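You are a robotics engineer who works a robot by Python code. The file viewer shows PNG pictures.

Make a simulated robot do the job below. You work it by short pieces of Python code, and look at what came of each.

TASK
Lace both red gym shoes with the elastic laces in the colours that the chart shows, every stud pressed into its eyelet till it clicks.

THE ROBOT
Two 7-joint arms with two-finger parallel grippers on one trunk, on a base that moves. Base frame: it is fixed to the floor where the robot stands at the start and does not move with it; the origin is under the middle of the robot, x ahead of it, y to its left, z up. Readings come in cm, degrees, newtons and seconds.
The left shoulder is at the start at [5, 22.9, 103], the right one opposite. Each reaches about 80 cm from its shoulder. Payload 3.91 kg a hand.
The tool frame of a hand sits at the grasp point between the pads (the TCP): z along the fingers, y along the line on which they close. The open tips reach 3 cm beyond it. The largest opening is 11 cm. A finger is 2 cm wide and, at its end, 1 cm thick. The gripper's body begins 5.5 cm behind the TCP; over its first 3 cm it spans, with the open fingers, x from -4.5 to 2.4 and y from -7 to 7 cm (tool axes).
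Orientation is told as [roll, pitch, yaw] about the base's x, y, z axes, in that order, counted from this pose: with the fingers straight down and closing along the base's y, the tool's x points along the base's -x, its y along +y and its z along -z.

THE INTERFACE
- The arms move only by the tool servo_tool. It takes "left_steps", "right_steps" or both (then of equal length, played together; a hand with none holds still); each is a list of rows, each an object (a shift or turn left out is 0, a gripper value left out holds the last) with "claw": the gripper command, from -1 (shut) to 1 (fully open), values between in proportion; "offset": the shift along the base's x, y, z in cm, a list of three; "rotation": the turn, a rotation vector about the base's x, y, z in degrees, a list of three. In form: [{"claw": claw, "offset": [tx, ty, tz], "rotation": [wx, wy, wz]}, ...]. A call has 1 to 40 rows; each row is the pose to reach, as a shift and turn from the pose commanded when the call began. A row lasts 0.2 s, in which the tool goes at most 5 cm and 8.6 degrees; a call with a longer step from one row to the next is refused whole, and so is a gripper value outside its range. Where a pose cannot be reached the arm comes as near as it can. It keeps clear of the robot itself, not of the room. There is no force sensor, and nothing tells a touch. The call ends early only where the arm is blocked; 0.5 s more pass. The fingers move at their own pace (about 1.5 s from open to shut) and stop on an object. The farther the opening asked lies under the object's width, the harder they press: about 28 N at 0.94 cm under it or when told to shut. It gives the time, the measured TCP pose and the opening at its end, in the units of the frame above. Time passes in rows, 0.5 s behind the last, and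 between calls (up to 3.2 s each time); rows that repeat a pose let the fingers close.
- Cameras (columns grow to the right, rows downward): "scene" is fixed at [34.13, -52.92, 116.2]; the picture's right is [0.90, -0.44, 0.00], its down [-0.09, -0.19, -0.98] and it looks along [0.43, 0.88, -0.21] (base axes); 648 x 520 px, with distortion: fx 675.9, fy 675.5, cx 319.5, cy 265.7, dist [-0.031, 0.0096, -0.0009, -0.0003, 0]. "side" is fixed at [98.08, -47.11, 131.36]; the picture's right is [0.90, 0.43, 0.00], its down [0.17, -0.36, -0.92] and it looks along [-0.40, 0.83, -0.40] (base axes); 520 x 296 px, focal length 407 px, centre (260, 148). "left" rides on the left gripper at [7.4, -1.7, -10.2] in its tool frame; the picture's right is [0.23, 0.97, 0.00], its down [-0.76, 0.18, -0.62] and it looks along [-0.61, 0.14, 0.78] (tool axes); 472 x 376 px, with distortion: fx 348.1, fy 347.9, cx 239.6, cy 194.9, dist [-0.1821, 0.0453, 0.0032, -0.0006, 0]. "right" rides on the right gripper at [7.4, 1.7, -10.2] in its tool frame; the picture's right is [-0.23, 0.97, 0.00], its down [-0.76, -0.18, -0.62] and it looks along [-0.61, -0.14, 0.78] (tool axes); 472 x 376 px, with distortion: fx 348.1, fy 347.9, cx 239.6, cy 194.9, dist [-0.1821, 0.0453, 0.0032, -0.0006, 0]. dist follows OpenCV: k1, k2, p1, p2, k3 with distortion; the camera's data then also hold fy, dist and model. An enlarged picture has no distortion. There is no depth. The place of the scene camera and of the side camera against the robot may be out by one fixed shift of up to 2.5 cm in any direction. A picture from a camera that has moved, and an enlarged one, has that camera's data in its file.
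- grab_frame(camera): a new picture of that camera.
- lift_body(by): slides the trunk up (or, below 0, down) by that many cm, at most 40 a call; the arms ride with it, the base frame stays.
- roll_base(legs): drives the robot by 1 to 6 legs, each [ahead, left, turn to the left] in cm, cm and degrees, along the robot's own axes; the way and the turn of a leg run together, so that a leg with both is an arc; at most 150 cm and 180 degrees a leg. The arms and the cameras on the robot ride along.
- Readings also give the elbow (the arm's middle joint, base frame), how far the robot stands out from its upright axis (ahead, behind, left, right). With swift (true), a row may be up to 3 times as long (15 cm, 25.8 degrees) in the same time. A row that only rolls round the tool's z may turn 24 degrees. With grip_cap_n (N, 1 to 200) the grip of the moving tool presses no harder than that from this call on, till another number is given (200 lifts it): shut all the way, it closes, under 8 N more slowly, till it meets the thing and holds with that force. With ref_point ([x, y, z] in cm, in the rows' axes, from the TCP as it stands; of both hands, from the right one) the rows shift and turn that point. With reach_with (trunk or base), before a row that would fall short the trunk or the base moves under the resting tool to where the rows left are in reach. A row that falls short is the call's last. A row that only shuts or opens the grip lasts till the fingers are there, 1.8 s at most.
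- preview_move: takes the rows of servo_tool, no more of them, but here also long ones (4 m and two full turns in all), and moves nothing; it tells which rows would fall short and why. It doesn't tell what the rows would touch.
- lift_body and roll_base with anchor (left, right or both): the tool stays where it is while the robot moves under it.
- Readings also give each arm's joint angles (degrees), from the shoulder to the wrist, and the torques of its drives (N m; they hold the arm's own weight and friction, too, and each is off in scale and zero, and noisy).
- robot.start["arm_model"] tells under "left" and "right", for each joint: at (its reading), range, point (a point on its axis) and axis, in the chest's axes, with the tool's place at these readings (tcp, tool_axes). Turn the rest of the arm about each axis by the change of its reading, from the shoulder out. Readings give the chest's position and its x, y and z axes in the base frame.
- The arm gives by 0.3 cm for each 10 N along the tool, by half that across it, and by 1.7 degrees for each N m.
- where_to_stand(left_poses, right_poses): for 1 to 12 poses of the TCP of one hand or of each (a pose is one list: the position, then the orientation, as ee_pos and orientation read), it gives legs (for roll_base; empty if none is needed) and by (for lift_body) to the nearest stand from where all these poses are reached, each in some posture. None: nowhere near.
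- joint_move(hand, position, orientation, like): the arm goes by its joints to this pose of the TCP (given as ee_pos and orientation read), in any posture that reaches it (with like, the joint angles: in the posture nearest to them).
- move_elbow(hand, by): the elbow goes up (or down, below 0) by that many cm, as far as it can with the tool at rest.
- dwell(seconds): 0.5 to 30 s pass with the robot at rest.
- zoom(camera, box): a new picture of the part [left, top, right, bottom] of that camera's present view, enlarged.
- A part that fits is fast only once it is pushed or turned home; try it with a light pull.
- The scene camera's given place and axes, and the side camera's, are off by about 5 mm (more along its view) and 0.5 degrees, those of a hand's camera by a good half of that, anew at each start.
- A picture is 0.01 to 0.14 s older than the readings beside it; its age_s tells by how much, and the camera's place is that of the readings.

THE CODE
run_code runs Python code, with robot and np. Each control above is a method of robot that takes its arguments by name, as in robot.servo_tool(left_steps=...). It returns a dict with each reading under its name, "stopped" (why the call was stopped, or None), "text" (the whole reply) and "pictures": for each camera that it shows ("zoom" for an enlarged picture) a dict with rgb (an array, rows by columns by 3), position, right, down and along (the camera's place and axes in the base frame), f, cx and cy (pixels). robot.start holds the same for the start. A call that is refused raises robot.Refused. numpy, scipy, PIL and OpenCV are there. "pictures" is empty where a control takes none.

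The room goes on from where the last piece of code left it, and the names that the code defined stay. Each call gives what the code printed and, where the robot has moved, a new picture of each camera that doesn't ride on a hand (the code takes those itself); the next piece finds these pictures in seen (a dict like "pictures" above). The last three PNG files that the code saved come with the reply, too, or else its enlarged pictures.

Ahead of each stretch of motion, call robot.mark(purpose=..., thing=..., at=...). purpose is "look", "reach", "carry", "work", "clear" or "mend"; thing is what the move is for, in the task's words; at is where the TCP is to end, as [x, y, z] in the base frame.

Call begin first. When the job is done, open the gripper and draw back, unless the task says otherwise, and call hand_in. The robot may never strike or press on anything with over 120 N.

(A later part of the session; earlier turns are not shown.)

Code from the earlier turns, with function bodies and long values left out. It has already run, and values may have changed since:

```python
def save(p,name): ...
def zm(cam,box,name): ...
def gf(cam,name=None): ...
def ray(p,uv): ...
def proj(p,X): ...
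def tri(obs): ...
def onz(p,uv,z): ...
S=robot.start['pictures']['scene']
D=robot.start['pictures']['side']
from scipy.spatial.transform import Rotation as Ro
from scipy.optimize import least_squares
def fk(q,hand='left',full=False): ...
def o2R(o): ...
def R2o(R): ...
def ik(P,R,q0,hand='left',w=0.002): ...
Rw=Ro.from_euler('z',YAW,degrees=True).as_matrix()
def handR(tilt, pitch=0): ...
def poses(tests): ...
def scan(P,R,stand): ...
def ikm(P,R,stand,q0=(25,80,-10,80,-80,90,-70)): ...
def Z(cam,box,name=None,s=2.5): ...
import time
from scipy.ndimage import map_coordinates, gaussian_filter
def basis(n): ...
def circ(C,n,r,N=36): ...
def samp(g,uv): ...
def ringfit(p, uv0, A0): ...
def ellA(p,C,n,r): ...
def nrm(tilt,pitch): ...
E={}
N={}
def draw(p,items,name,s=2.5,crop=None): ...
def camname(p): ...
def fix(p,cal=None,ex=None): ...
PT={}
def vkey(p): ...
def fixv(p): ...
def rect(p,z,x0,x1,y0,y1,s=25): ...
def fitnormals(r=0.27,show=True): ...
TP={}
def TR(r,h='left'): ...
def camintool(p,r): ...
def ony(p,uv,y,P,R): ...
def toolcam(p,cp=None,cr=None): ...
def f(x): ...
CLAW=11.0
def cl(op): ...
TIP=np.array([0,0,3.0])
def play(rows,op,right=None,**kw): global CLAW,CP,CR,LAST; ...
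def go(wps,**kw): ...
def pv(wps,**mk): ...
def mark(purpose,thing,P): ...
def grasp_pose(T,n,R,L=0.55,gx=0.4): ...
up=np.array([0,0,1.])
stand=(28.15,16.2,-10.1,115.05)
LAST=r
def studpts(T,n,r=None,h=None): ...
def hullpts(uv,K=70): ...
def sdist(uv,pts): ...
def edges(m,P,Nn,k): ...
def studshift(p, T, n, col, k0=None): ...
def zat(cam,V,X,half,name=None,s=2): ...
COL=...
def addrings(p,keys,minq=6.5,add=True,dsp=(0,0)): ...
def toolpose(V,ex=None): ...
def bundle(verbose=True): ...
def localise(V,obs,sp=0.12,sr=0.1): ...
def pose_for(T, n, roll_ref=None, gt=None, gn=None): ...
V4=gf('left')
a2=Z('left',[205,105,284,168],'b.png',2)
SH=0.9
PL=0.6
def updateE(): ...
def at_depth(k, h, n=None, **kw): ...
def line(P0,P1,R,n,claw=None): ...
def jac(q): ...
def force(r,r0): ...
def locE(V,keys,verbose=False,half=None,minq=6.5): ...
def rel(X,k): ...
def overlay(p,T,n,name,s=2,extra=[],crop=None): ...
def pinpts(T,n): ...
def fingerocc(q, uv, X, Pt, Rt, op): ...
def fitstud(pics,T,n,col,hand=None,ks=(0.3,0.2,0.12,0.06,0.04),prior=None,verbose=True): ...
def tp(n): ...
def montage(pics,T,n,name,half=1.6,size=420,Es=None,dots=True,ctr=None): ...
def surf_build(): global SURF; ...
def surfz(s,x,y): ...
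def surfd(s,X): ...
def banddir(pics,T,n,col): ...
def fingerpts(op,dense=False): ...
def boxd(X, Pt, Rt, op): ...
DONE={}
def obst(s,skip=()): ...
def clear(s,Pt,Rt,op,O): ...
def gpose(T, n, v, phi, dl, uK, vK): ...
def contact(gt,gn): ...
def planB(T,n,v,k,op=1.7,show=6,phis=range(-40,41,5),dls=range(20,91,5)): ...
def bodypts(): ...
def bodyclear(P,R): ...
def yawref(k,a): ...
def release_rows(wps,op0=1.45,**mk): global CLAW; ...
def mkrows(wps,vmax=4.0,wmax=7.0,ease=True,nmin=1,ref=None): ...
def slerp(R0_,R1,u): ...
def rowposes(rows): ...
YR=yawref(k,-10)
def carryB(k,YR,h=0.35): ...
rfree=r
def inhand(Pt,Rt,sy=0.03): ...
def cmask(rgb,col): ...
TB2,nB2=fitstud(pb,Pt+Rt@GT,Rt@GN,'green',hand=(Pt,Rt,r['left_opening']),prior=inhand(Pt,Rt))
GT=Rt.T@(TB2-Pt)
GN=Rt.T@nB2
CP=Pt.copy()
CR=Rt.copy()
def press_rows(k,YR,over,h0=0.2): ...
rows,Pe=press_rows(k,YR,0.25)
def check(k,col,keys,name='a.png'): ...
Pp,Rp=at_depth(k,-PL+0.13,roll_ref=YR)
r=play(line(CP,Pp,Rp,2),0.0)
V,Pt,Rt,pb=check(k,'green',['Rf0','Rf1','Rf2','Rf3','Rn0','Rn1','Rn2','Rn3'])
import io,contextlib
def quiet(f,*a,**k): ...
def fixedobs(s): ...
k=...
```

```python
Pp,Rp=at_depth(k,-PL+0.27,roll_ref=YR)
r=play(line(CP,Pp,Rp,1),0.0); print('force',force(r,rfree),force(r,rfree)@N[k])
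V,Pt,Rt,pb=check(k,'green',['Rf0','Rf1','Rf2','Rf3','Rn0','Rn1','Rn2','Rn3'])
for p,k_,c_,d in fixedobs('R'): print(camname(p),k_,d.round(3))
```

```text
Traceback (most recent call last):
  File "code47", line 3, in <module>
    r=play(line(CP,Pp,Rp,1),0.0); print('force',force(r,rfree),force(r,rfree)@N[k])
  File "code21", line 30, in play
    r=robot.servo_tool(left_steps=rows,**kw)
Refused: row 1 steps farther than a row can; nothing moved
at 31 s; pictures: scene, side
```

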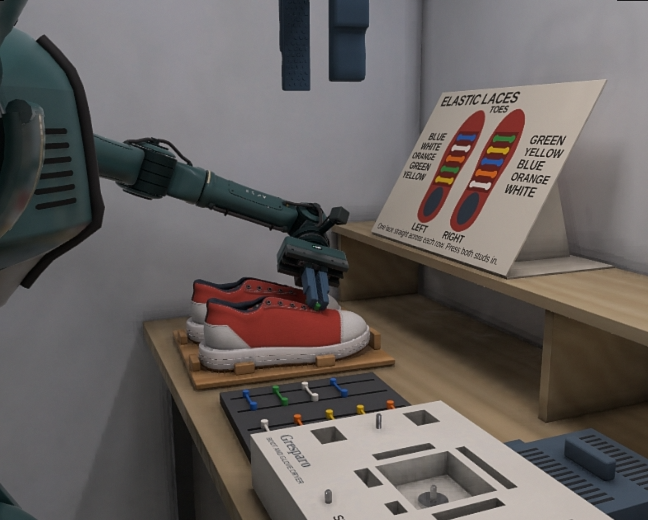

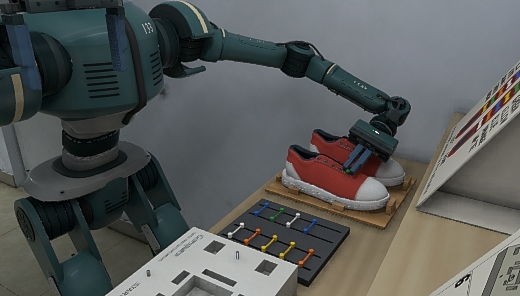

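```python
def small(P,R,lim=2.5,alim=12):
    d=np.linalg.norm(P-CP); a=np.degrees(Ro.from_matrix(R@CR.T).magnitude())
    assert d<lim and a<alim,(d,a)
def showshoe(s):
    o=fixedobs(s)
    for cam in ('scene','side'): print(cam,[(kk,d.round(2).tolist()) for p,kk,c_,d in o if camname(p)==cam])
KEY='Rn4'
Pp,Rp=at_depth(KEY,-PL+0.27,roll_ref=YR); small(Pp,Rp,0.4,1)
r=play(line(CP,Pp,Rp,1),0.0); print('force',force(r,rfree),force(r,rfree)@N[KEY])
V,Pt,Rt,pb=check(KEY,'green',['Rf0','Rf1','Rf2','Rf3','Rn0','Rn1','Rn2','Rn3'])
showshoe('R')
```

```text
t 31.8 rows 1 stop None | read-cmd [-0.09 -0.22 -0.03] [ 0.38  0.08 -0.19] open 0.75 q [68.6, 56.6, -89.2, 54.1, -29.3, 91.1, -93.4] elbow [58.94, 59.05, 108.81]
force [0.74 2.44 3.05] 1.7685663072861215
loc ['Rn1', 'Rn2'] ex [ 0.03 -0.01 -0.08  0.01  0.02 -0.02] maxres 0.6 true-cmd [-0.03  0.06 -0.2 ] [ 0.19 -0.07 -0.16]
underside by hand [ 0.02 -0.04  0.05]
scene [('Rn0', [0.06, -0.04]), ('Rn1', [0.06, -0.05]), ('Rn2', [0.07, -0.06]), ('Rn3', [0.08, -0.07])]
side [('Rn0', [0.03, -0.01]), ('Rn1', [0.03, -0.01]), ('Rn2', [0.03, -0.01]), ('Rn3', [0.03, -0.01])]
at 32 s; pictures: scene, side, a.png
```

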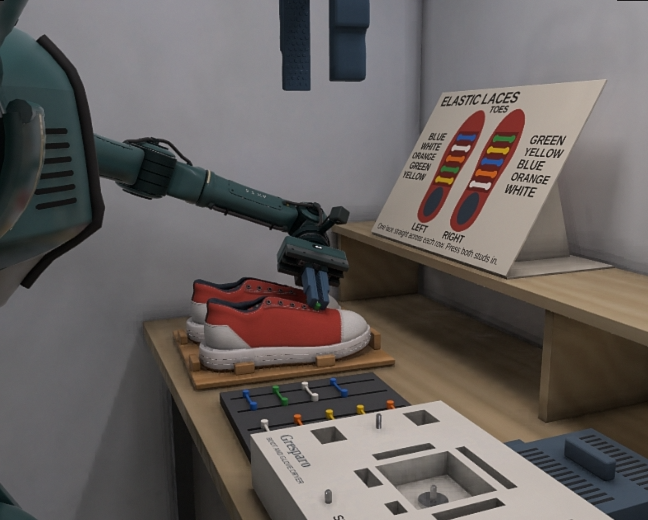

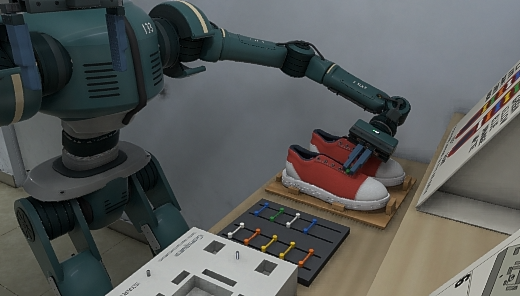

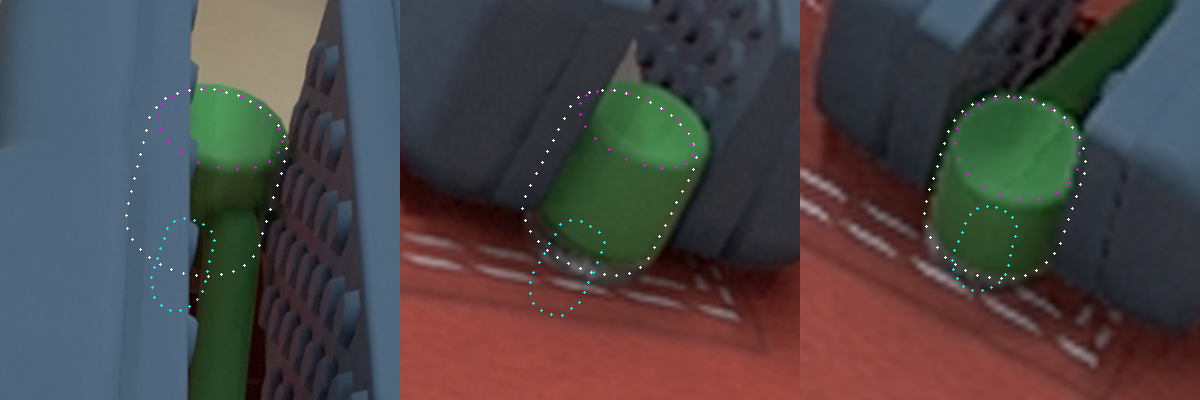

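```python
DONE['Rn4']='green'
def onx(p,uv,x,V):
    Pt,Rt=toolpose(V); o,d=ray(fixv(p),uv); o=Rt.T@(o-Pt); d=Rt.T@d; return o+d*(x-o[0])/d[0]
print('finger outline (opening 0.71)')
for uv in [(362,245),(280,222),(190,201),(120,212),(85,245),(52,310),(25,410),(5,500)]: print(onx(a2,np.array(uv)/2,0.95,V4))
def Agrasp(t,dl=12,th=30,L=0.68,gx=0.68):
    R=Ro.from_euler('z',th,degrees=True).as_matrix()@handR(-dl,0)
    P=grasp_pose(PT[t],up,R,L,gx); return P,R,R.T@(PT[t]-P),R.T@up
def fingerpts(op,dense=False):
    out=[]
    for s in (1,-1):
        for x in np.linspace(-1,1,5):
            for y,z in ((0,3),(0.5,3),(0.85,2.95),(1.05,2.6),(1.1,2.0),(0,2),(0,1),(1.1,1),(1.55,0)): out.append([x,s*(op/2+y),z])
    return np.array(out)
def boxd(X,Pt,Rt,op):
    Q=(np.atleast_2d(X)-Pt)@Rt; d=np.stack([np.abs(Q[:,0])-1,np.abs(np.abs(Q[:,1])-op/2-0.55)-0.55,Q[:,2]-3],1)
    return np.linalg.norm(np.maximum(d,0),axis=1)+np.minimum(d.max(1),0)
for t,kk in [('t23f','Rf3'),('t13f','Rf2'),('t24f','Rf1'),('t12f','Rf0')]:
  for th in (30,):
    P,R,gt,gn=Agrasp(t,th=th)
    P2,R2=pose_for(E[kk]+SH*N[kk],N[kk],roll_ref=yawref(kk,th),gt=gt,gn=gn)
    nb=kk[:2]+str(int(kk[2])+1); Onb=np.vstack([circ(E[nb]+h*N[nb],N[nb],0.45,24) for h in (0.1,0.5,0.88)])
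    print(t,kk,th,'nb',boxd(Onb,P2,R2,0.72).min().round(2),boxd(Onb,P2,R2,1.4).min().round(2),'surf',surfd('R',P2+fingerpts(1.4)@R2.T).min().round(2),tp(-R2[:,2]))
    print('  ',bodyclear(P,R),ikm(P,R,stand)); print('  ',bodyclear(P2,R2),ikm(P2,R2,stand))
```

```text
finger outline (opening 0.71)
[ 0.95 -0.45  2.96]
[ 0.95 -0.75  3.01]
[ 0.95 -1.08  3.02]
[ 0.95 -1.33  2.83]
[ 0.95 -1.44  2.53]
[ 0.95 -1.52  2.02]
[ 0.95 -1.56  1.33]
[ 0.95 -1.58  0.76]
t23f Rf3 30 nb 0.08 -0.01 surf 0.33 [29.7 16.6]
   {'R': np.float64(81.9), 'L': np.float64(249.3), 'wall': np.float64(52.5), 'shelf': np.float64(12.1), 'dryer': np.float64(2.7), 'table': np.float64(7.1)} (array([ 78.,  20., -98.,  83., -98.,  89.,   7.]), 0.0, array([ 67.,  42., 109.]))
   {'R': np.float64(8.4), 'L': np.float64(2.6), 'wall': np.float64(14.2), 'shelf': np.float64(8.4), 'dryer': np.float64(99.0), 'table': np.float64(9.1)} (array([ 74.,  64., -85.,  71., -62.,  90., -59.]), 0.0, array([ 56.,  62., 111.]))
t13f Rf2 30 nb 0.0 -0.09 surf 0.34 [36.6 17.5]
   {'R': np.float64(16.8), 'L': np.float64(117.0), 'wall': np.float64(42.5), 'shelf': np.float64(11.6), 'dryer': np.float64(99.0), 'table': np.float64(7.1)} (array([  84.,   35., -106.,   92.,  -96.,   82.,    1.]), 0.0, array([ 66.,  49., 112.]))
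   {'R': np.float64(10.1), 'L': np.float64(0.8), 'wall': np.float64(11.8), 'shelf': np.float64(10.3), 'dryer': np.float64(99.0), 'table': np.float64(8.2)} (array([ 68.,  68., -78.,  73., -57.,  91., -63.]), 0.0, array([ 55.,  63., 110.]))
t24f Rf1 30 nb 0.0 -0.13 surf 0.31 [42.3 20.3]
   {'R': np.float64(84.2), 'L': np.float64(251.7), 'wall': np.float64(52.7), 'shelf': np.float64(7.9), 'dryer': np.float64(14.1), 'table': np.float64(7.1)} (array([  76.,   17.,  -93.,   71., -101.,   91.,   -1.]), 0.01, array([ 67.,  40., 108.]))
   {'R': np.float64(12.9), 'L': np.float64(-0.8), 'wall': np.float64(9.9), 'shelf': np.float64(11.7), 'dryer': np.float64(99.0), 'table': np.float64(7.3)} (array([ 62.,  70., -74.,  73., -52.,  92., -67.]), 0.0, array([ 53.,  64., 110.]))
t12f Rf0 30 nb -0.03 -0.18 surf 0.27 [43.1 22.7]
   {'R': np.float64(15.2), 'L': np.float64(115.2), 'wall': np.float64(42.3), 'shelf': np.float64(15.8), 'dryer': np.float64(99.0), 'table': np.float64(7.1)} (array([  85.,   39., -108.,  102.,  -97.,   82.,    8.]), 0.0, array([ 65.,  51., 112.]))
   {'R': np.float64(13.8), 'L': np.float64(-1.3), 'wall': np.float64(9.6), 'shelf': np.float64(13.0), 'dryer': np.float64(99.0), 'table': np.float64(7.4)} (array([ 54.,  72., -64.,  77., -53.,  94., -66.]), 0.0, array([ 52.,  65., 109.]))
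at 32 s; pictures: none, as the robot has not moved
```

```python
def bodypts():
    out=[]
    for x in (-2.4,0,2.4):
        for y in np.linspace(-6.6,6.6,8):
            for z in (-5.5,-7.5): out.append([x,y,z])
    for x in (-4.5,-1,2.4):
        for y in np.linspace(-5.5,5.5,7):
            for z in (-7.3,-11.5): out.append([x,y,z])
    for z in (-12,-15,-19,-23):
        for t in np.linspace(0,2*np.pi,12,endpoint=False): out.append([5.3*np.cos(t),5.3*np.sin(t),z])
    for dx in (-2.2,2.2):
        for dy in (-2.2,2.2):
            for dz in (-2.5,1.5): out.append([7.6+dx,-1.7+dy,-10.3+dz])
    return np.array(out)
BODY=bodypts()
BOX=np.array([[x,y,z] for x in (-4.5,-1,2.4) for y in np.linspace(-7,7,8) for z in (-5.5,-8.5)])
def shoeclear(s,X):
    Q=X@Rw; xx=np.clip(Q[:,0],66.7,80); h=surfz(s,xx,Q[:,1])
    h=np.where(Q[:,0]<66.7,h+0.7,h); h=np.maximum(h,79.5)
    gy=np.clip((surfz(s,xx,Q[:,1]+.05)-surfz(s,xx,Q[:,1]))/.05,-1,1)
    return ((Q[:,2]-h)/np.sqrt(1+gy**2)).min()
def bodyclear(P,R):
    X=P+BODY@R.T; XB=P+BOX@R.T
    wall=(77.2-0.078*(X[:,0]-64)-X[:,1]).min(); shelf=(95.5+0.078*X[:,1]-X[:,0]).min()
    dry=np.where((X[:,1]<10.2-0.078*(X[:,0]-57))&(X[:,0]<81.5),X[:,2]-86.4,99).min()
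    return {k_:round(float(v),1) for k_,v in dict(R=shoeclear('R',X),L=shoeclear('L',X),Rbox=shoeclear('R',XB),Lbox=shoeclear('L',XB),wall=wall,shelf=shelf,dryer=dry).items()}
def nbpts(nb): return np.vstack([circ(E[nb]+h*N[nb],N[nb],rr,24) for h,rr in ((0.1,.45),(0.5,.45),(0.82,.45),(0.9,.38))])
def evalA(kk,nb,th,dl,L,gx):
    P,R,gt,gn=Agrasp('t23f',dl,30,L,gx)
    P2,R2=pose_for(E[kk]+SH*N[kk],N[kk],roll_ref=yawref(kk,th),gt=gt,gn=gn); O=nbpts(nb); bc=bodyclear(P2,R2)
    return round(float(boxd(O,P2,R2,0.72).min()),2),round(float(boxd(O,P2,R2,1.2).min()),2),bc['L'],bc['Lbox'],bc['wall'],tp(-R2[:,2]).tolist()
for kk,nb in [('Rf3','Rf4'),('Rf1','Rf2'),('Rf0','Rf1')]:
    for dl in (5,15,25,35):
        print(kk,dl)
        for th in (0,-15,35,45,55): print('    ',th,evalA(kk,nb,th,dl,0.6,0.72))
```

```text
Rf3 5
     0 (0.05, -0.19, 3.6, 2.3, 11.8, [36.0, 10.5])
     -15 (-0.05, -0.26, 3.1, 1.3, 11.7, [36.3, 8.9])
     35 (0.29, 0.25, 3.5, 2.1, 11.8, [36.5, 14.2])
     45 (0.52, 0.52, 2.8, 1.5, 11.6, [36.9, 15.1])
     55 (0.75, 0.75, 2.3, 1.1, 11.6, [37.5, 16.0])
Rf3 15
     0 (0.05, -0.19, 4.9, 4.3, 15.2, [26.0, 9.2])
     -15 (-0.05, -0.26, 4.5, 2.5, 14.8, [26.9, 4.9])
     35 (0.19, 0.16, 4.7, 3.7, 14.9, [27.3, 19.1])
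     45 (0.43, 0.42, 4.0, 3.0, 14.5, [28.5, 21.7])
     55 (0.65, 0.65, 3.4, 2.5, 14.1, [30.0, 24.1])
Rf3 25
     0 (0.05, -0.17, 7.4, 6.6, 19.0, [16.1, 8.0])
     -15 (-0.02, -0.26, 5.6, 4.2, 18.4, [17.4, 1.6])
     35 (0.09, 0.02, 5.5, 5.1, 18.5, [18.1, 23.2])
     45 (0.28, 0.28, 4.9, 4.3, 17.8, [19.9, 27.2])
     55 (0.49, 0.49, 4.3, 3.7, 17.0, [22.2, 31.0])
Rf3 35
     0 (0.05, -0.17, 9.0, 7.8, 23.2, [6.1, 7.0])
     -15 (-0.02, -0.19, 8.1, 6.4, 22.4, [7.8, -1.5])
     35 (-0.03, -0.1, 6.0, 5.9, 22.6, [8.8, 26.9])
     45 (0.11, 0.11, 5.4, 5.1, 21.6, [11.1, 32.2])
     55 (0.3, 0.3, 4.6, 4.5, 20.4, [14.1, 37.2])
Rf1 5
     0 (-0.01, -0.25, 0.9, 0.1, 8.2, [49.0, 13.9])
     -15 (-0.13, -0.37, -0.0, -1.6, 8.0, [49.4, 12.0])
     35 (0.17, 0.13, 0.7, -1.0, 8.1, [49.2, 18.4])
     45 (0.41, 0.41, 0.2, -1.7, 8.0, [49.6, 19.6])
     55 (0.65, 0.65, -0.5, -2.2, 8.0, [50.1, 20.8])
Rf1 15
     0 (-0.01, -0.25, 2.7, 1.5, 10.7, [39.1, 11.3])
     -15 (-0.13, -0.37, 1.6, 0.1, 10.2, [40.2, 6.5])
     35 (0.08, 0.01, 2.3, 0.7, 10.7, [39.7, 22.9])
     45 (0.28, 0.28, 1.5, -0.1, 10.4, [40.6, 26.0])
     55 (0.52, 0.52, 0.7, -0.7, 10.1, [41.9, 29.1])
Rf1 25
     0 (-0.01, -0.25, 3.8, 3.2, 13.8, [29.3, 9.4])
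     -15 (-0.13, -0.3, 3.3, 1.6, 13.1, [30.7, 2.3])
     35 (-0.01, -0.1, 3.6, 2.3, 13.8, [30.1, 26.2])
     45 (0.14, 0.14, 2.7, 1.4, 13.4, [31.4, 30.9])
     55 (0.36, 0.36, 1.8, 0.6, 12.8, [33.2, 35.4])
Rf1 35
     0 (-0.01, -0.25, 5.9, 5.3, 17.4, [19.4, 7.9])
     -15 (-0.1, -0.23, 4.2, 3.1, 16.5, [21.2, -1.1])
     35 (-0.1, -0.18, 4.5, 3.7, 17.4, [20.4, 29.0])
     45 (-0.01, -0.01, 3.7, 2.7, 16.9, [22.1, 34.9])
     55 (0.18, 0.18, 2.7, 1.8, 16.0, [24.3, 40.6])
Rf0 5
     0 (-0.04, -0.28, 0.8, 0.2, 7.8, [49.9, 16.5])
     -15 (-0.18, -0.42, 0.1, -1.4, 7.7, [50.4, 14.6])
     35 (0.1, 0.04, 0.2, -1.4, 7.9, [50.0, 21.2])
     45 (0.33, 0.32, -0.1, -2.2, 7.8, [50.3, 22.4])
     55 (0.57, 0.57, -0.8, -2.6, 7.7, [50.8, 23.6])
Rf0 15
     0 (-0.04, -0.28, 2.7, 1.6, 10.3, [40.1, 13.4])
     -15 (-0.18, -0.42, 1.7, 0.3, 9.8, [41.3, 8.5])
     35 (0.02, -0.07, 2.0, 0.3, 10.3, [40.4, 25.1])
     45 (0.2, 0.19, 1.2, -0.6, 10.2, [41.2, 28.4])
     55 (0.44, 0.44, 0.4, -1.2, 9.8, [42.4, 31.5])
Rf0 25
     0 (-0.04, -0.28, 3.8, 3.1, 13.4, [30.3, 11.1])
     -15 (-0.18, -0.34, 3.5, 1.8, 12.6, [32.0, 4.0])
     35 (-0.07, -0.15, 3.3, 1.9, 13.4, [30.7, 28.1])
     45 (0.07, 0.05, 2.4, 1.0, 13.2, [31.9, 32.8])
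     55 (0.28, 0.28, 1.5, 0.2, 12.6, [33.5, 37.4])
Rf0 35
     0 (-0.04, -0.28, 5.8, 5.1, 16.9, [20.5, 9.2])
     -15 (-0.15, -0.26, 4.2, 3.0, 15.9, [22.5, 0.3])
     35 (-0.14, -0.23, 4.6, 3.3, 17.1, [20.9, 30.5])
     45 (-0.07, -0.1, 3.4, 2.3, 16.7, [22.4, 36.4])
     55 (0.1, 0.1, 2.5, 1.4, 15.9, [24.5, 42.3])
at 32 s; pictures: none, as the robot has not moved
```

```python
INTRAY=set(COL)-{'t14'}
PT.setdefault('t23n',PT['t23f']+(PT['t22n']-PT['t22f'])); PT.setdefault('t24n',PT['t24f']+(PT['t22n']-PT['t22f']))
def Agrasp(t,dl=15,th=35,L=0.62,gx=0.7):
    R=Ro.from_euler('z',th,degrees=True).as_matrix()@handR(-dl,0)
    P=grasp_pose(PT[t],up,R,L,gx); return P,R,R.T@(PT[t]-P),R.T@up
def tipat(X,R): return np.array(X)-R@TIP
def pathcheck(rows,s=None):
    out=[]
    for P,R in rowposes(rows):
        bc=bodyclear(P,R); F=P+fingerpts(1.6)@R.T
        out.append((round(min(shoeclear('R',F),shoeclear('L',F)),1),min(bc['R'],bc['L']),min(bc['wall'],bc['shelf'],bc['dryer'])))
    print('clear fingers/body/room',[tuple(float(x) for x in o) for o in out])
def to_tray(key,t,dl=15,th=35,neutral=0.27,op0=1.5,side=np.zeros(3)):
    global CLAW
    Pg,Rg,gt,gn=Agrasp(t,dl,th)
    n=N[key]; P0=CP-neutral*n+side; X0=P0+CR@TIP; X3=Pg+Rg@TIP
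    X1=X0+1.2*n-0.8*CR[:,2]; R1=slerp(CR,Rg,0.04)
    top=max(X1[2]+1.5,92.3 if key[0]=='L' else 0)
    X2=np.array([0.6*X1[0]+0.4*X3[0],36.5,top]); R2=slerp(CR,Rg,0.6 if key[0]=='L' else 0.45)
    wps=[(tipat(X1,R1),R1,1.9)]
    if key[0]=='L':
        Xa=np.array([0.85*X1[0]+0.15*X3[0],48,93]); Ra=slerp(CR,Rg,0.3); wps.append((tipat(Xa,Ra),Ra,1.9))
    wps+=[(tipat(X2,R2),R2,1.9),(Pg+4.5*up+[0,0.8,0],Rg,1.9),(Pg+1.3*up,Rg,1.9)]
    off=[round(float(x),3) for x in P0-CP]
    pre=[dict(offset=[round(float(x),3) for x in P0-side-CP],rotation=[0,0,0],claw=-1.0),dict(offset=[round(float(x),3) for x in P0-side-CP],rotation=[0,0,0],claw=cl(op0))]
    c0=CP.copy(); CP[:]=P0; CLAW=op0
    rows,op=mkrows(wps,vmax=3.8); CP[:]=c0
    for r_ in rows: r_['offset']=[round(a+b,3) for a,b in zip(r_['offset'],off)]
    return pre+rows,op,(Pg,Rg)
rows,op,(Pg,Rg)=to_tray('Rn4','t23f')
pathcheck(rows); txt=robot.preview_move(left_steps=rows)['text']; print(len(rows),txt)
assert txt.startswith('every row')
mark('reach','yellow lace',Pg)
r=play(rows,op)
def loctray(t):
    V=robot.grab_frame(camera='left')['pictures']['left']; obs=[]
    op=LAST['left_opening']; Pt,Rt=toolpose(V)
    cand=sorted([tt+s for tt in INTRAY for s in 'fn'],key=lambda k:np.linalg.norm(PT[k]-PT[t]))[:9]
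    for k in cand:
        c=proj(fixv(V),PT[k]-0.45*up)[0]
        if not(20<c[0]<452 and 20<c[1]<205): continue
        pz=zat('left',V,[PT[k]-0.45*up],40); q=fixv(pz)
        if k!=t and fingerocc(q,proj(q,PT[k]-0.45*up),PT[k],Pt,Rt,op).any(): continue
        try: c,d,s_,e,uv=studshift(q,PT[k],up,COL[k[:3]])
        except Exception: continue
        if len(e)>40 and abs(s_-1)<0.07: obs.append((pz,k,c,1.0 if k==t else 2.0))
    print([o[1] for o in obs])
    Pt,Rt=localise(V,obs)
    return V,Pt,Rt,obs
V,Pt,Rt,obs=loctray('t23f')
montage([obs[0][0]],PT['t23f'],up,'a.png'); 
pz=zat('scene',S,[E['Rn2']],54,'b.png',1.3); pz=zat('side',D,[E['Rn3']],44,'c.png',2)
showshoe('R')
```

```text
clear fingers/body/room [(0.1, 2.3, 7.3), (0.1, 2.3, 7.3), (0.8, 2.9, 7.1), (1.4, 3.6, 7.0), (1.8, 4.3, 7.3), (2.1, 5.2, 7.9), (2.5, 6.1, 8.6), (2.8, 7.1, 9.4), (3.1, 7.1, 10.2), (3.4, 7.9, 10.7), (4.5, 8.2, 11.0), (7.0, 8.8, 11.2), (6.9, 9.8, 11.4), (6.3, 11.8, 11.5), (5.6, 11.1, 11.5), (4.8, 10.3, 11.5), (4.0, 9.5, 11.5), (3.2, 8.7, 6.7), (2.1, 7.7, 5.3), (1.1, 6.6, 3.8)]
20 every row is in reach
t 36.4 rows 20 stop None | read-cmd [ 0.07 -0.08 -0.03] [0.04 0.35 0.08] open 1.84 q [88.8, 15.3, -113.5, 79.6, -83.4, 81.3, 10.7] elbow [68.32, 38.99, 114.43]
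['t23f', 't24f', 't23n', 't13n', 't22n', 't12n', 't21f']
loc: ex [-0.02  0.05 -0.11  0.12 -0.01  0.04] maxres 1.6 true-cmd [ 0.12 -0.06  0.05] [ 0.01  0.22 -0.11]
scene [('Rn0', [0.14, -0.0]), ('Rn1', [0.14, -0.0]), ('Rn2', [0.15, -0.0]), ('Rn3', [0.15, 0.0])]
side [('Rn1', [0.09, 0.06]), ('Rn2', [0.09, 0.06]), ('Rn3', [0.09, 0.07])]
at 36 s; pictures: scene, side, a.png, b.png, c.png
```

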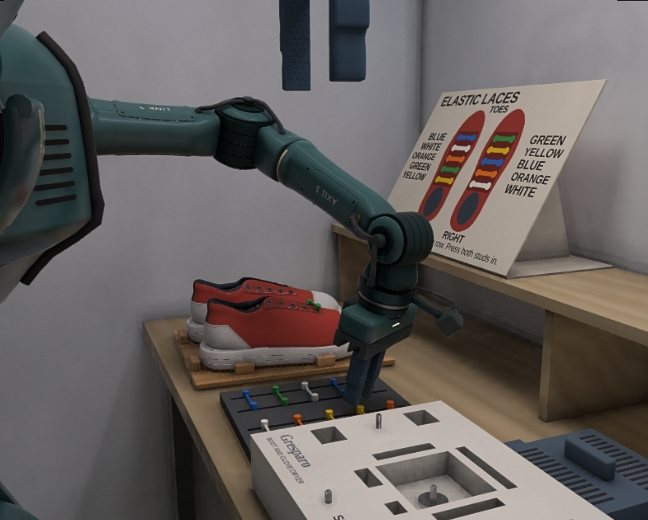

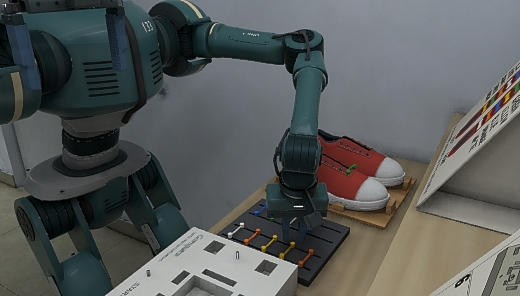

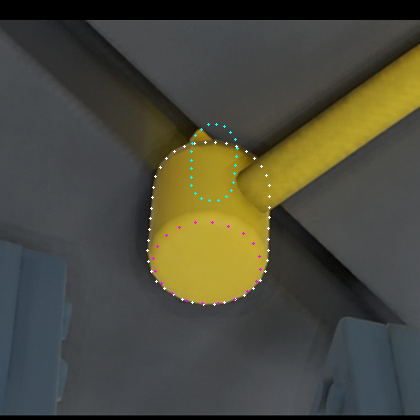

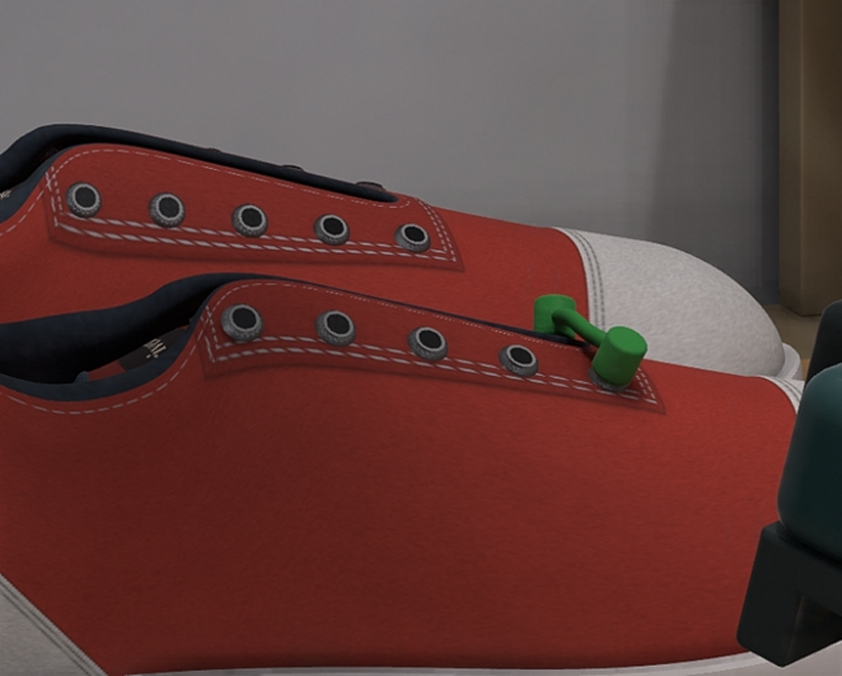

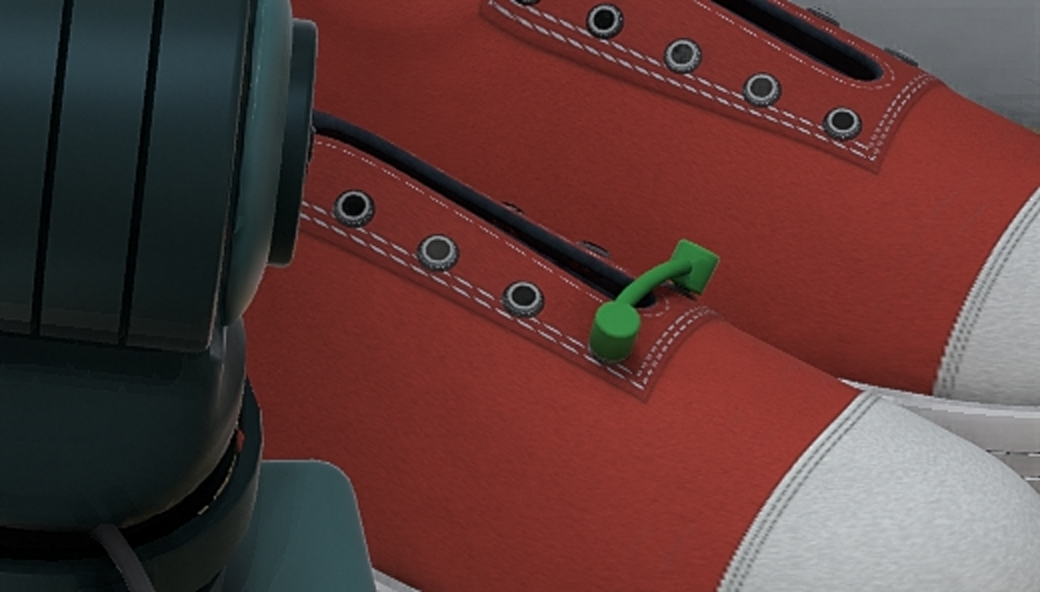

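```python
def moveshoe(s,x):
    c=(E[s+'n2']+E[s+'f2'])/2; Rz=Ro.from_euler('z',x[2],degrees=True).as_matrix(); dz=x[3] if len(x)>3 else 0
    for k in E:
        if k[0]==s: E[k]=c+Rz@(E[k]-c)+[x[0],x[1],dz]; N[k]=Rz@N[k]
    surf_build()
def studobs(pz,k,hand=None):
    # edge points of a finished stud in a picture
    q=fixv(pz); T=E[k]+SH*N[k]; m=cmask(pz['rgb'],DONE[k]); uv=proj(q,studpts(T,N[k])); pxcm=q['f']/((T-q['position'])@q['along']); d=np.zeros(2)
    if uv.min()<3 or uv[:,0].max()>m.shape[1]-3 or uv[:,1].max()>m.shape[0]-3: return None
    for kk in (0.3,0.2,0.1,0.05,0.04):
        e,_=edges(m,*hullpts(uv+d,60),kk*pxcm+.5)
        if hand is not None and len(e): e=e[~fingerocc(q,e,T-0.45*N[k],*hand)]
        if len(e)<22: return None
        s=least_squares(lambda x:sdist(uv+x,e),d,loss='cauchy',f_scale=max(0.6,kk*pxcm/4)); d=s.x
    inl=np.abs(s.fun)<max(0.8,0.02*pxcm)
    if inl.sum()<26: return None
    return proj(q,T)[0]+d,d/pxcm,int(inl.sum()),pxcm
def trackshoe(s,apply=True):
    o=fixedobs(s); obs=[(fixv(p),E[k],c_,0.4) for p,k,c_,d in o]
    for cam,V,h in (('scene',S,54),('side',D,44)):
        ks=[k for k in DONE if k[:2]==s+'n']
        if ks:
            pz=zat(cam,V,[(E[s+'n0']+E[s+'n4'])/2+[0,0,0.5]],h)
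            for k in ks:
                so=studobs(pz,k)
                if so is not None: obs.append((fixv(pz),E[k]+SH*N[k],so[0],1.2)); print(' ',cam,k,so[1],so[2],end=';')
    c=(E[s+'n2']+E[s+'f2'])/2
    def f(x):
        Rz=Ro.from_euler('z',x[2],degrees=True).as_matrix()
        return np.r_[np.concatenate([(proj(q,c+Rz@(X-c)+[x[0],x[1],0])[0]-uv)/sg for q,X,uv,sg in obs]),x[:2]/0.3,x[2]/0.4]
    r_=least_squares(f,np.zeros(3),loss='soft_l1'); print('shoe',s,'moved',r_.x.round(3),'n',len(obs),'maxres',np.abs(r_.fun).max().round(1))
    if apply: moveshoe(s,r_.x)
    return r_.x
trackshoe('R'); trackshoe('R',False)
pz1=zat('scene',S,[E['Rn4']],54); pz2=zat('side',D,[E['Rn4']],44)
for kk in ('Rn4','Rf4'):
    T_,n_=fitstud([pz1,pz2],E[kk]+SH*N[kk],N[kk],'green',ks=(0.15,0.08,0.05)); print(rel(T_,kk),TP[kk])
def grabA(t,Pt,Rt,dl=15,th=35,**kw):
    global CP,CR,GT,GN
    CP=Pt.copy(); CR=Rt.copy()
    Pg,Rg,gt,gn=Agrasp(t,dl,th,**kw); small(Pg,Rg,2,2)
    rows=line(CP,Pg,Rg,2,claw=1.6); rows+=[dict(rows[-1]),dict(rows[-1],claw=-1.0)]
    r=play(rows,0.0); assert 0.55<r['left_opening']<0.95
    INTRAY.discard(t[:3])
    V=robot.grab_frame(camera='left')['pictures']['left']
    pz=zat('left',V,[PT[t]-0.45*up],40); q=toolcam(pz); q=fix(dict(q,cam='left'))
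    # sit in the fingers: depth along the ray from the plan, the rest from the picture
    pr=lambda T,n:np.r_[(T-0.45*n)[1]/0.03,(n-gn)/0.015,((T-gt)@q['along'])/0.03]
    pp=dict(toolcam(pz)); GT,GN=fitstud([pp],gt,gn,COL[t[:3]],hand=(np.zeros(3),np.eye(3),r['left_opening']),prior=pr,ks=(0.15,0.08,0.05,0.04),verbose=False)
    print('in hand',GT,GN,'plan',gt,gn,'inl',fitstud.inl); montage([pp],GT,GN,'a.png',half=1.2)
    return r
r=grabA('t23f',Pt,Rt)
```

```text
scene Rn4 [0.14 0.01] 47;  side Rn4 [0.08 0.07] 44;shoe R moved [ 0.13 -0.08 -0.24] n 9 maxres 0.6
  scene Rn4 [-0.01  0.01] 43;  side Rn4 [-0.01  0.01] 41;shoe R moved [-0.    0.   -0.06] n 9 maxres 0.6
fit T [80.31 39.55 88.  ] n [ 0.18 -0.47  0.86] tilt/pitch [-26.2  15.7] edges [(48, 0), (44, 1)] inliers 83
[-0.02 -0.01  0.88] [-23.67  17.7 ]
fit T [80.87 44.1  87.64] n [0.3  0.58 0.76] tilt/pitch [37.9 16.2] edges [(36, 0), (43, 0)] inliers 76
[ 0.01 -0.03  0.83] [33.01 14.45]
t 37.7 rows 4 stop None | read-cmd [-0.14 -0.02  0.04] [ 0.27 -0.3  -0.1 ] open 0.8 q [87.5, 15.0, -114.2, 79.4, -84.9, 79.9, 11.5] elbow [68.36, 38.65, 113.58]
in hand [ 0.47 -0.    2.35] [-0.26  0.01 -0.96] plan [0.54 0.   2.4 ] [-0.26  0.   -0.97] inl 18
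at 38 s; pictures: scene, side, a.png
```

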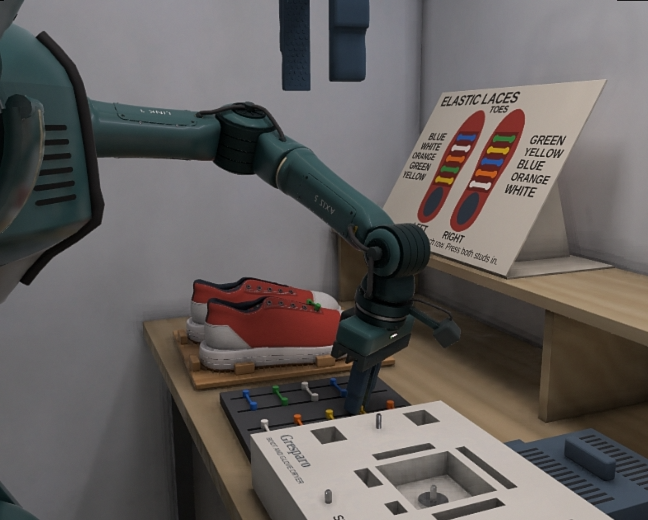

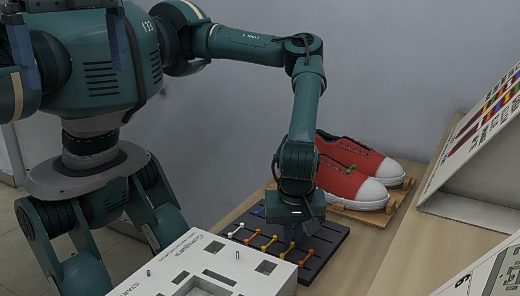

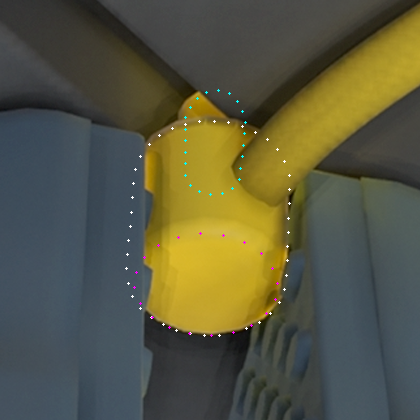

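```python
def SF2W(q): return Rw@np.array(q,float)
def centre_pose(C,R): return np.array(C)-R@(GT-0.45*GN)
def carryA_rows(key,th,Cpause,Rp=None):
    Pi,Ri=pose_for(E[key]+SH*N[key],N[key],roll_ref=yawref(key,th))
    Rp=Ri if Rp is None else Rp
    C0=CP+CR@(GT-0.45*GN)
    Ra=slerp(CR,Rp,0.0); Rb_=slerp(CR,Rp,0.25); Rc=slerp(CR,Rp,0.75)
    ytop=35.5
    C2=np.array([0.6*C0[0]+0.4*Cpause[0],max(C0[1]+2,0.5*(C0[1]+ytop)-1),89.5]); C3=np.array([0.1*C0[0]+0.9*Cpause[0],ytop+(2 if key[0]=='R' else 4),Cpause[2]+1.8+(0 if key[0]=='R' else 1.5)])
    wps=[(CP+2.5*up,CR,None),(centre_pose(C2,Rb_),Rb_,None),(centre_pose(C3,Rc),Rc,None),(centre_pose(Cpause,Rp),Rp,None)]
    rows,op=mkrows(wps,vmax=3.0,ref=GT-0.45*GN)
    return rows,op,Pi
KEY='Rf3'; TH=42
rows,op,Pi=carryA_rows(KEY,TH,SF2W([72.2,53.2,92.3]))
pathcheck(rows); txt=robot.preview_move(left_steps=rows)['text']; print(len(rows),txt); assert txt.startswith('every row')
mark('carry','yellow lace',Pi)
r=play(rows,op)
V=robot.grab_frame(camera='left')['pictures']['left']
Xc=SF2W([72.2,51.5,90.5])
pb=[zat('left',V,[Xc],90),zat('scene',S,[Xc],54),zat('side',D,[Xc],44)]
montage(pb,Xc,up,'a.png',half=3.3,size=460,dots=False,ctr=Xc)
```

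```text
clear fingers/body/room [(1.1, 6.7, 3.8), (2.3, 7.8, 5.5), (3.7, 9.2, 11.1), (5.1, 10.6, 10.6), (6.5, 11.7, 10.0), (7.6, 12.6, 9.5), (8.6, 10.9, 8.8), (6.9, 11.2, 8.2), (5.1, 11.2, 7.7), (4.8, 10.3, 7.4), (3.6, 8.8, 7.1), (3.4, 8.1, 6.9)]
12 every row is in reach
t 40.6 rows 12 stop None | read-cmd [-0.17 -0.26  0.12] [ 0.42 -0.33  0.2 ] open 0.74 q [90.7, 62.4, -101.8, 72.6, -54.6, 93.3, -45.2] elbow [57.7, 61.39, 115.46]
at 41 s; pictures: scene, side, a.png
```

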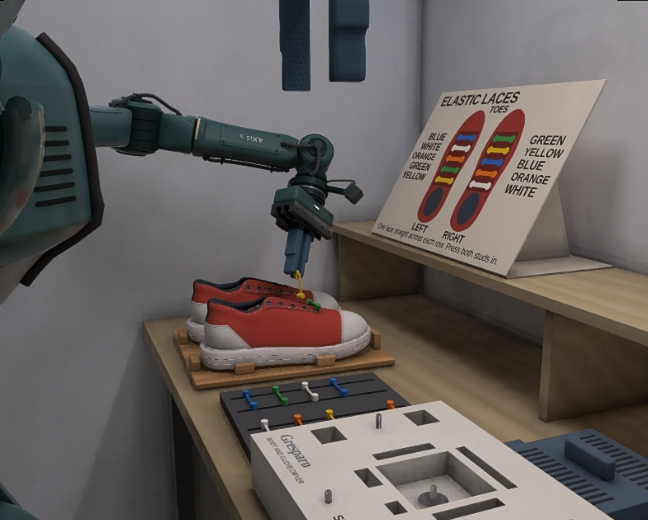

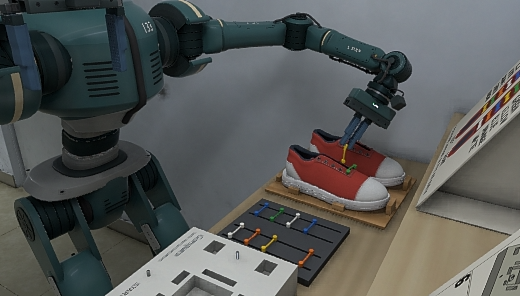

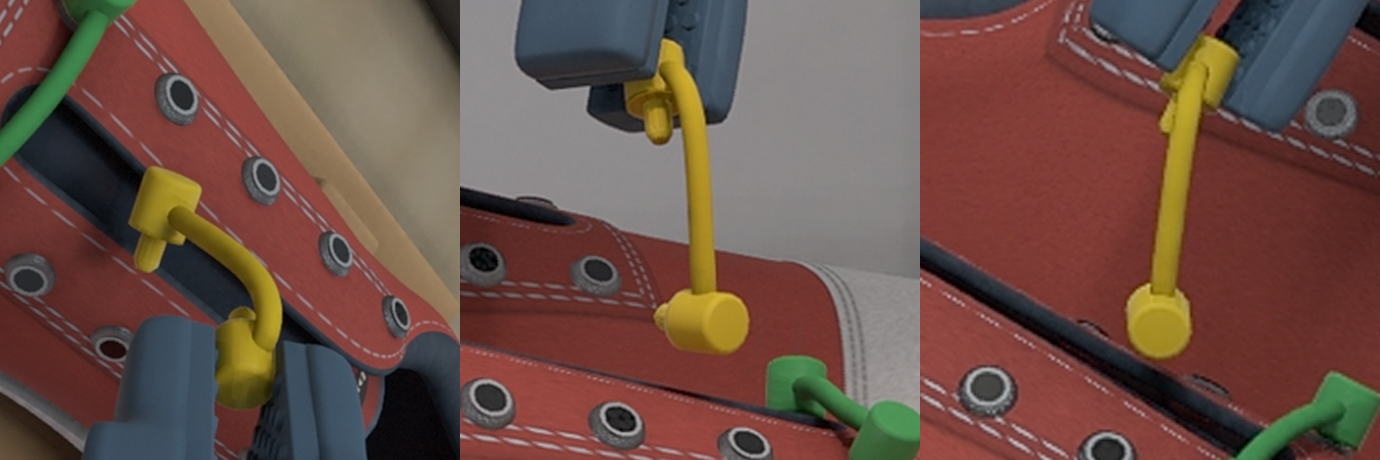

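```python
from scipy.ndimage import distance_transform_edt
def fib(n):
    i=np.arange(n)+.5; z=1-2*i/n; a=np.pi*(1+5**.5)*i; return np.stack([np.sqrt(1-z*z)*np.cos(a),np.sqrt(1-z*z)*np.sin(a),z],1)
def findB(pics,col,X0,avoid,hand=None,rad=2.2,verbose=True):
    qs=[fixv(p) for p in pics]; ms=[cmask(p['rgb'],col) for p in pics]
    pxs=[q['f']/((X0-q['position'])@q['along']) for q in qs]
    dts=[np.minimum(distance_transform_edt(m>0.5)/s,0.45) for m,s in zip(ms,pxs)]
    g=np.arange(-rad,rad+.01,0.1); G=np.stack(np.meshgrid(g,g,g),-1).reshape(-1,3)+X0
    for a in avoid: G=G[np.linalg.norm(G-a,axis=1)>1.0]
    sc=np.array([samp(d,proj(q,G)) for q,d in zip(qs,dts)]); C=G[sc.sum(0).argmax()]
    best=[]
    for n in fib(300):
        T=C+0.45*n; s=0
        for q,m,px in zip(qs,ms,pxs):
            uh=proj(q,np.vstack([circ(T,n,0.43,12),circ(T-SH*n,n,0.43,12)])); P,Nn=hullpts(uh,24); tip=proj(q,[T-1.2*n,T-1.35*n])
            ok=sdist(uh,tip)>0.03*px; s+=samp(m,P-0.06*px*Nn).mean()-0.7*samp(m,P+0.09*px*Nn).mean()+0.25*((samp(m,tip)-0.6)*ok).sum()
        best.append((s,n))
    best.sort(key=lambda b:-b[0]); cands=[]
    for s,n in best:
        if all(n@m<0.85 for m in cands): cands.append(n)
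        if len(cands)==3: break
    res=[]
    for n in cands:
        T,nn=fitstud(pics,C+0.45*n,n,col,hand=hand,verbose=False,ks=(0.2,0.12,0.06,0.04)); res.append((fitstud.inl,T,nn))
    res.sort(key=lambda r:-r[0]); inl,T,n=res[0]; v,sv=banddir(pics,T,n,col); m=Rw.T@n
    if verbose: print('B centre',Rw.T@(T-0.45*n),'axis',m,'yaw(top to toe)',round(np.degrees(np.arctan2(m[0],-m[1]))),'elev',round(np.degrees(np.arcsin(m[2]))),'band',Rw.T@v,'inl',[r[0] for r in res],'over surf',surfd('R' if T[1]<49 else 'L',T-0.45*n))
    return T,n,v
Pt,Rt,obs=locE(V,['Rf0','Rf1','Rf2','Rf3','Rn0','Rn1','Rn2','Rn3'])
hand=(Pt,Rt,LAST['left_opening'])
TA,nA=fitstud(pb,Pt+Rt@GT,Rt@GN,'yellow',hand=hand,prior=inhand(Pt,Rt)); print('in tool',Rt.T@(TA-Pt),Rt.T@nA,GT,GN,'A centre',Rw.T@(TA-0.45*nA)); montage(pb,TA,nA,'a.png',half=1.3,size=350)
t0=time.time(); TB,nB,vB=findB(pb,'yellow',Xc-[0,0,1],[TA-0.45*nA],hand); print(time.time()-t0)
montage(pb,TB,nB,'b.png',half=1.3,size=350)
```

```text
loc ['Rf2', 'Rf3', 'Rn0', 'Rn1', 'Rn2', 'Rn3'] ex [ 0.05 -0.03 -0.21  0.03  0.03 -0.07] maxres 0.4 true-cmd [-0.05 -0.21  0.15] [ 0.44 -0.22  0.22]
fit T [78.48 43.67 92.74] n [0.29 0.65 0.7 ] tilt/pitch [42.8 16.4] edges [(8, 4), (11, 15), (14, 11)] inliers 59
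in tool [ 0.5  -0.05  2.36] [-0.26 -0.07 -0.96] [ 0.47 -0.    2.35] [-0.26  0.01 -0.96] A centre [72.2  52.98 92.42]
B centre [74.53 49.6  87.63] axis [-0.38  0.41 -0.83] yaw(top to toe) -137 elev -56 band [0.01 0.9  0.44] inl [84, 71, 65] over surf [0.66]
6.533136367797852
at 41 s; pictures: a.png, b.png
```

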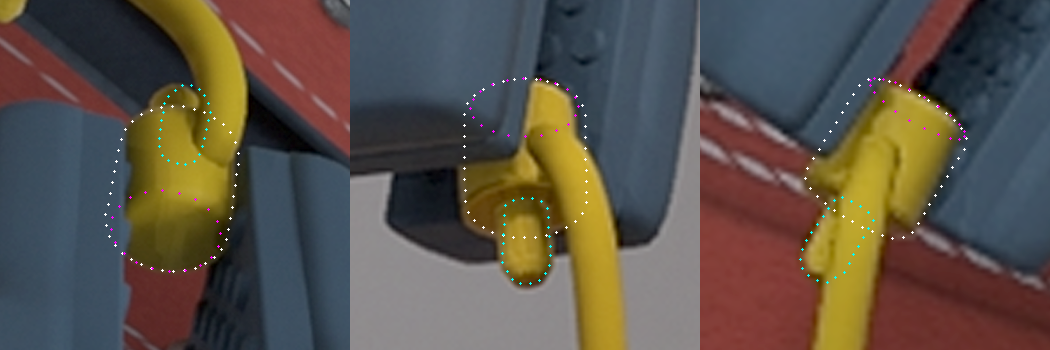

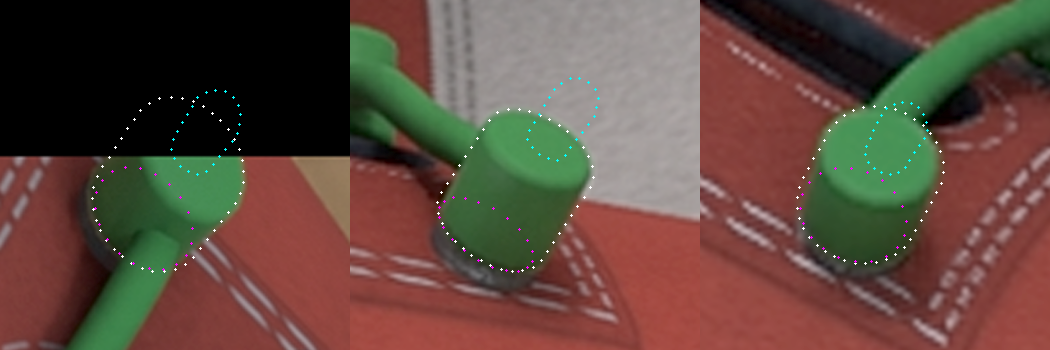

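```python
def cmask(rgb,col):
    a=gaussian_filter(rgb.astype(float),(0.7,0.7,0)); r,g,b=a[...,0],a[...,1],a[...,2]; s=r+g+b+10; gr=g/(r+2)
    yel=np.minimum(np.minimum(((g-b)/s-0.12)/0.12,(gr-0.52)/0.2),(1.15-gr)/0.15)
    if col=='green': m=np.minimum(np.minimum((g-b)/s-0.03,((g-r)/s+0.11)*0.8)/0.12,np.where((g-b)/s>0.22,(gr-0.95)/0.2,1))
    elif col=='blue': m=np.minimum(((b-g)/s-0.13)/0.08,(b-25)/20)
    elif col=='yellow': m=yel
    elif col=='orange': m=np.minimum(np.minimum(((g-b)/s-0.05)/0.08,((r-g)/s-0.13)/0.1),(0.72-gr)/0.12)
    else: m=np.minimum((a.min(2)-65)/35,(0.12-(a.max(2)-a.min(2))/s)/0.06)
    return np.clip(m,0,1)
def doneC(): return [E[k]+0.45*N[k] for k in DONE]
TB,nB,vB=findB(pb,'yellow',Xc-[0,0,1],[TA-0.45*nA]+doneC(),hand)
montage(pb,TB,nB,'b.png',half=1.3,size=350)
```

```text
B centre [72.44 51.52 89.12] axis [ 0.4  -0.91  0.11] yaw(top to toe) 24 elev 6 band [-0.02  0.11  0.99] inl [150, 116, 86] over surf [1.03]
at 41 s; pictures: b.png
```

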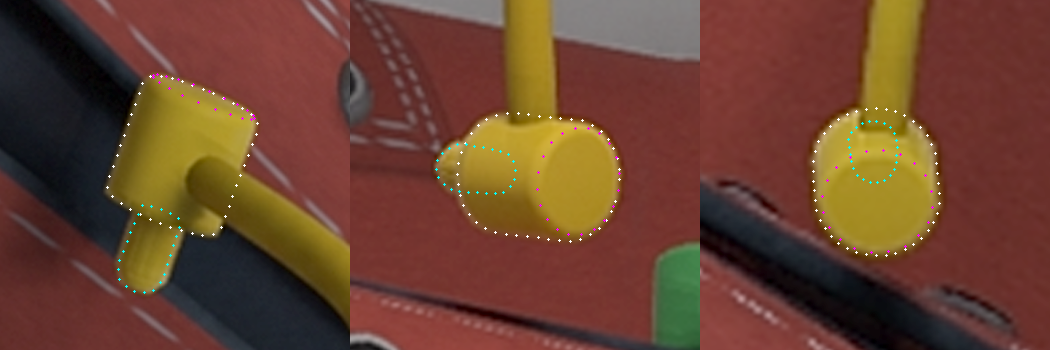

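```python
V=robot.grab_frame(camera='left')['pictures']['left']
Pt,Rt,obs=locE(V,['Rf0','Rf1','Rf2','Rf3','Rn0','Rn1','Rn2','Rn3']); hand=(Pt,Rt,LAST['left_opening'])
pb=[zat('left',V,[Xc],90),zat('scene',S,[Xc],54),zat('side',D,[Xc],44)]
TB,nB,vB=findB(pb,'yellow',Xc-[0,0,1],[TA-0.45*nA]+doneC(),hand)
montage(pb,TB,nB,'b.png',half=1.3,size=350)
```

```text
loc ['Rf2', 'Rf3', 'Rn0', 'Rn1', 'Rn2', 'Rn3'] ex [ 0.05 -0.03 -0.22  0.03  0.04 -0.07] maxres 0.6 true-cmd [-0.05 -0.21  0.16] [ 0.45 -0.21  0.22]
B centre [72.44 51.52 89.12] axis [ 0.4  -0.91  0.11] yaw(top to toe) 24 elev 6 band [-0.02  0.11  0.99] inl [153, 89, 89] over surf [1.03]
at 41 s; pictures: b.png
```

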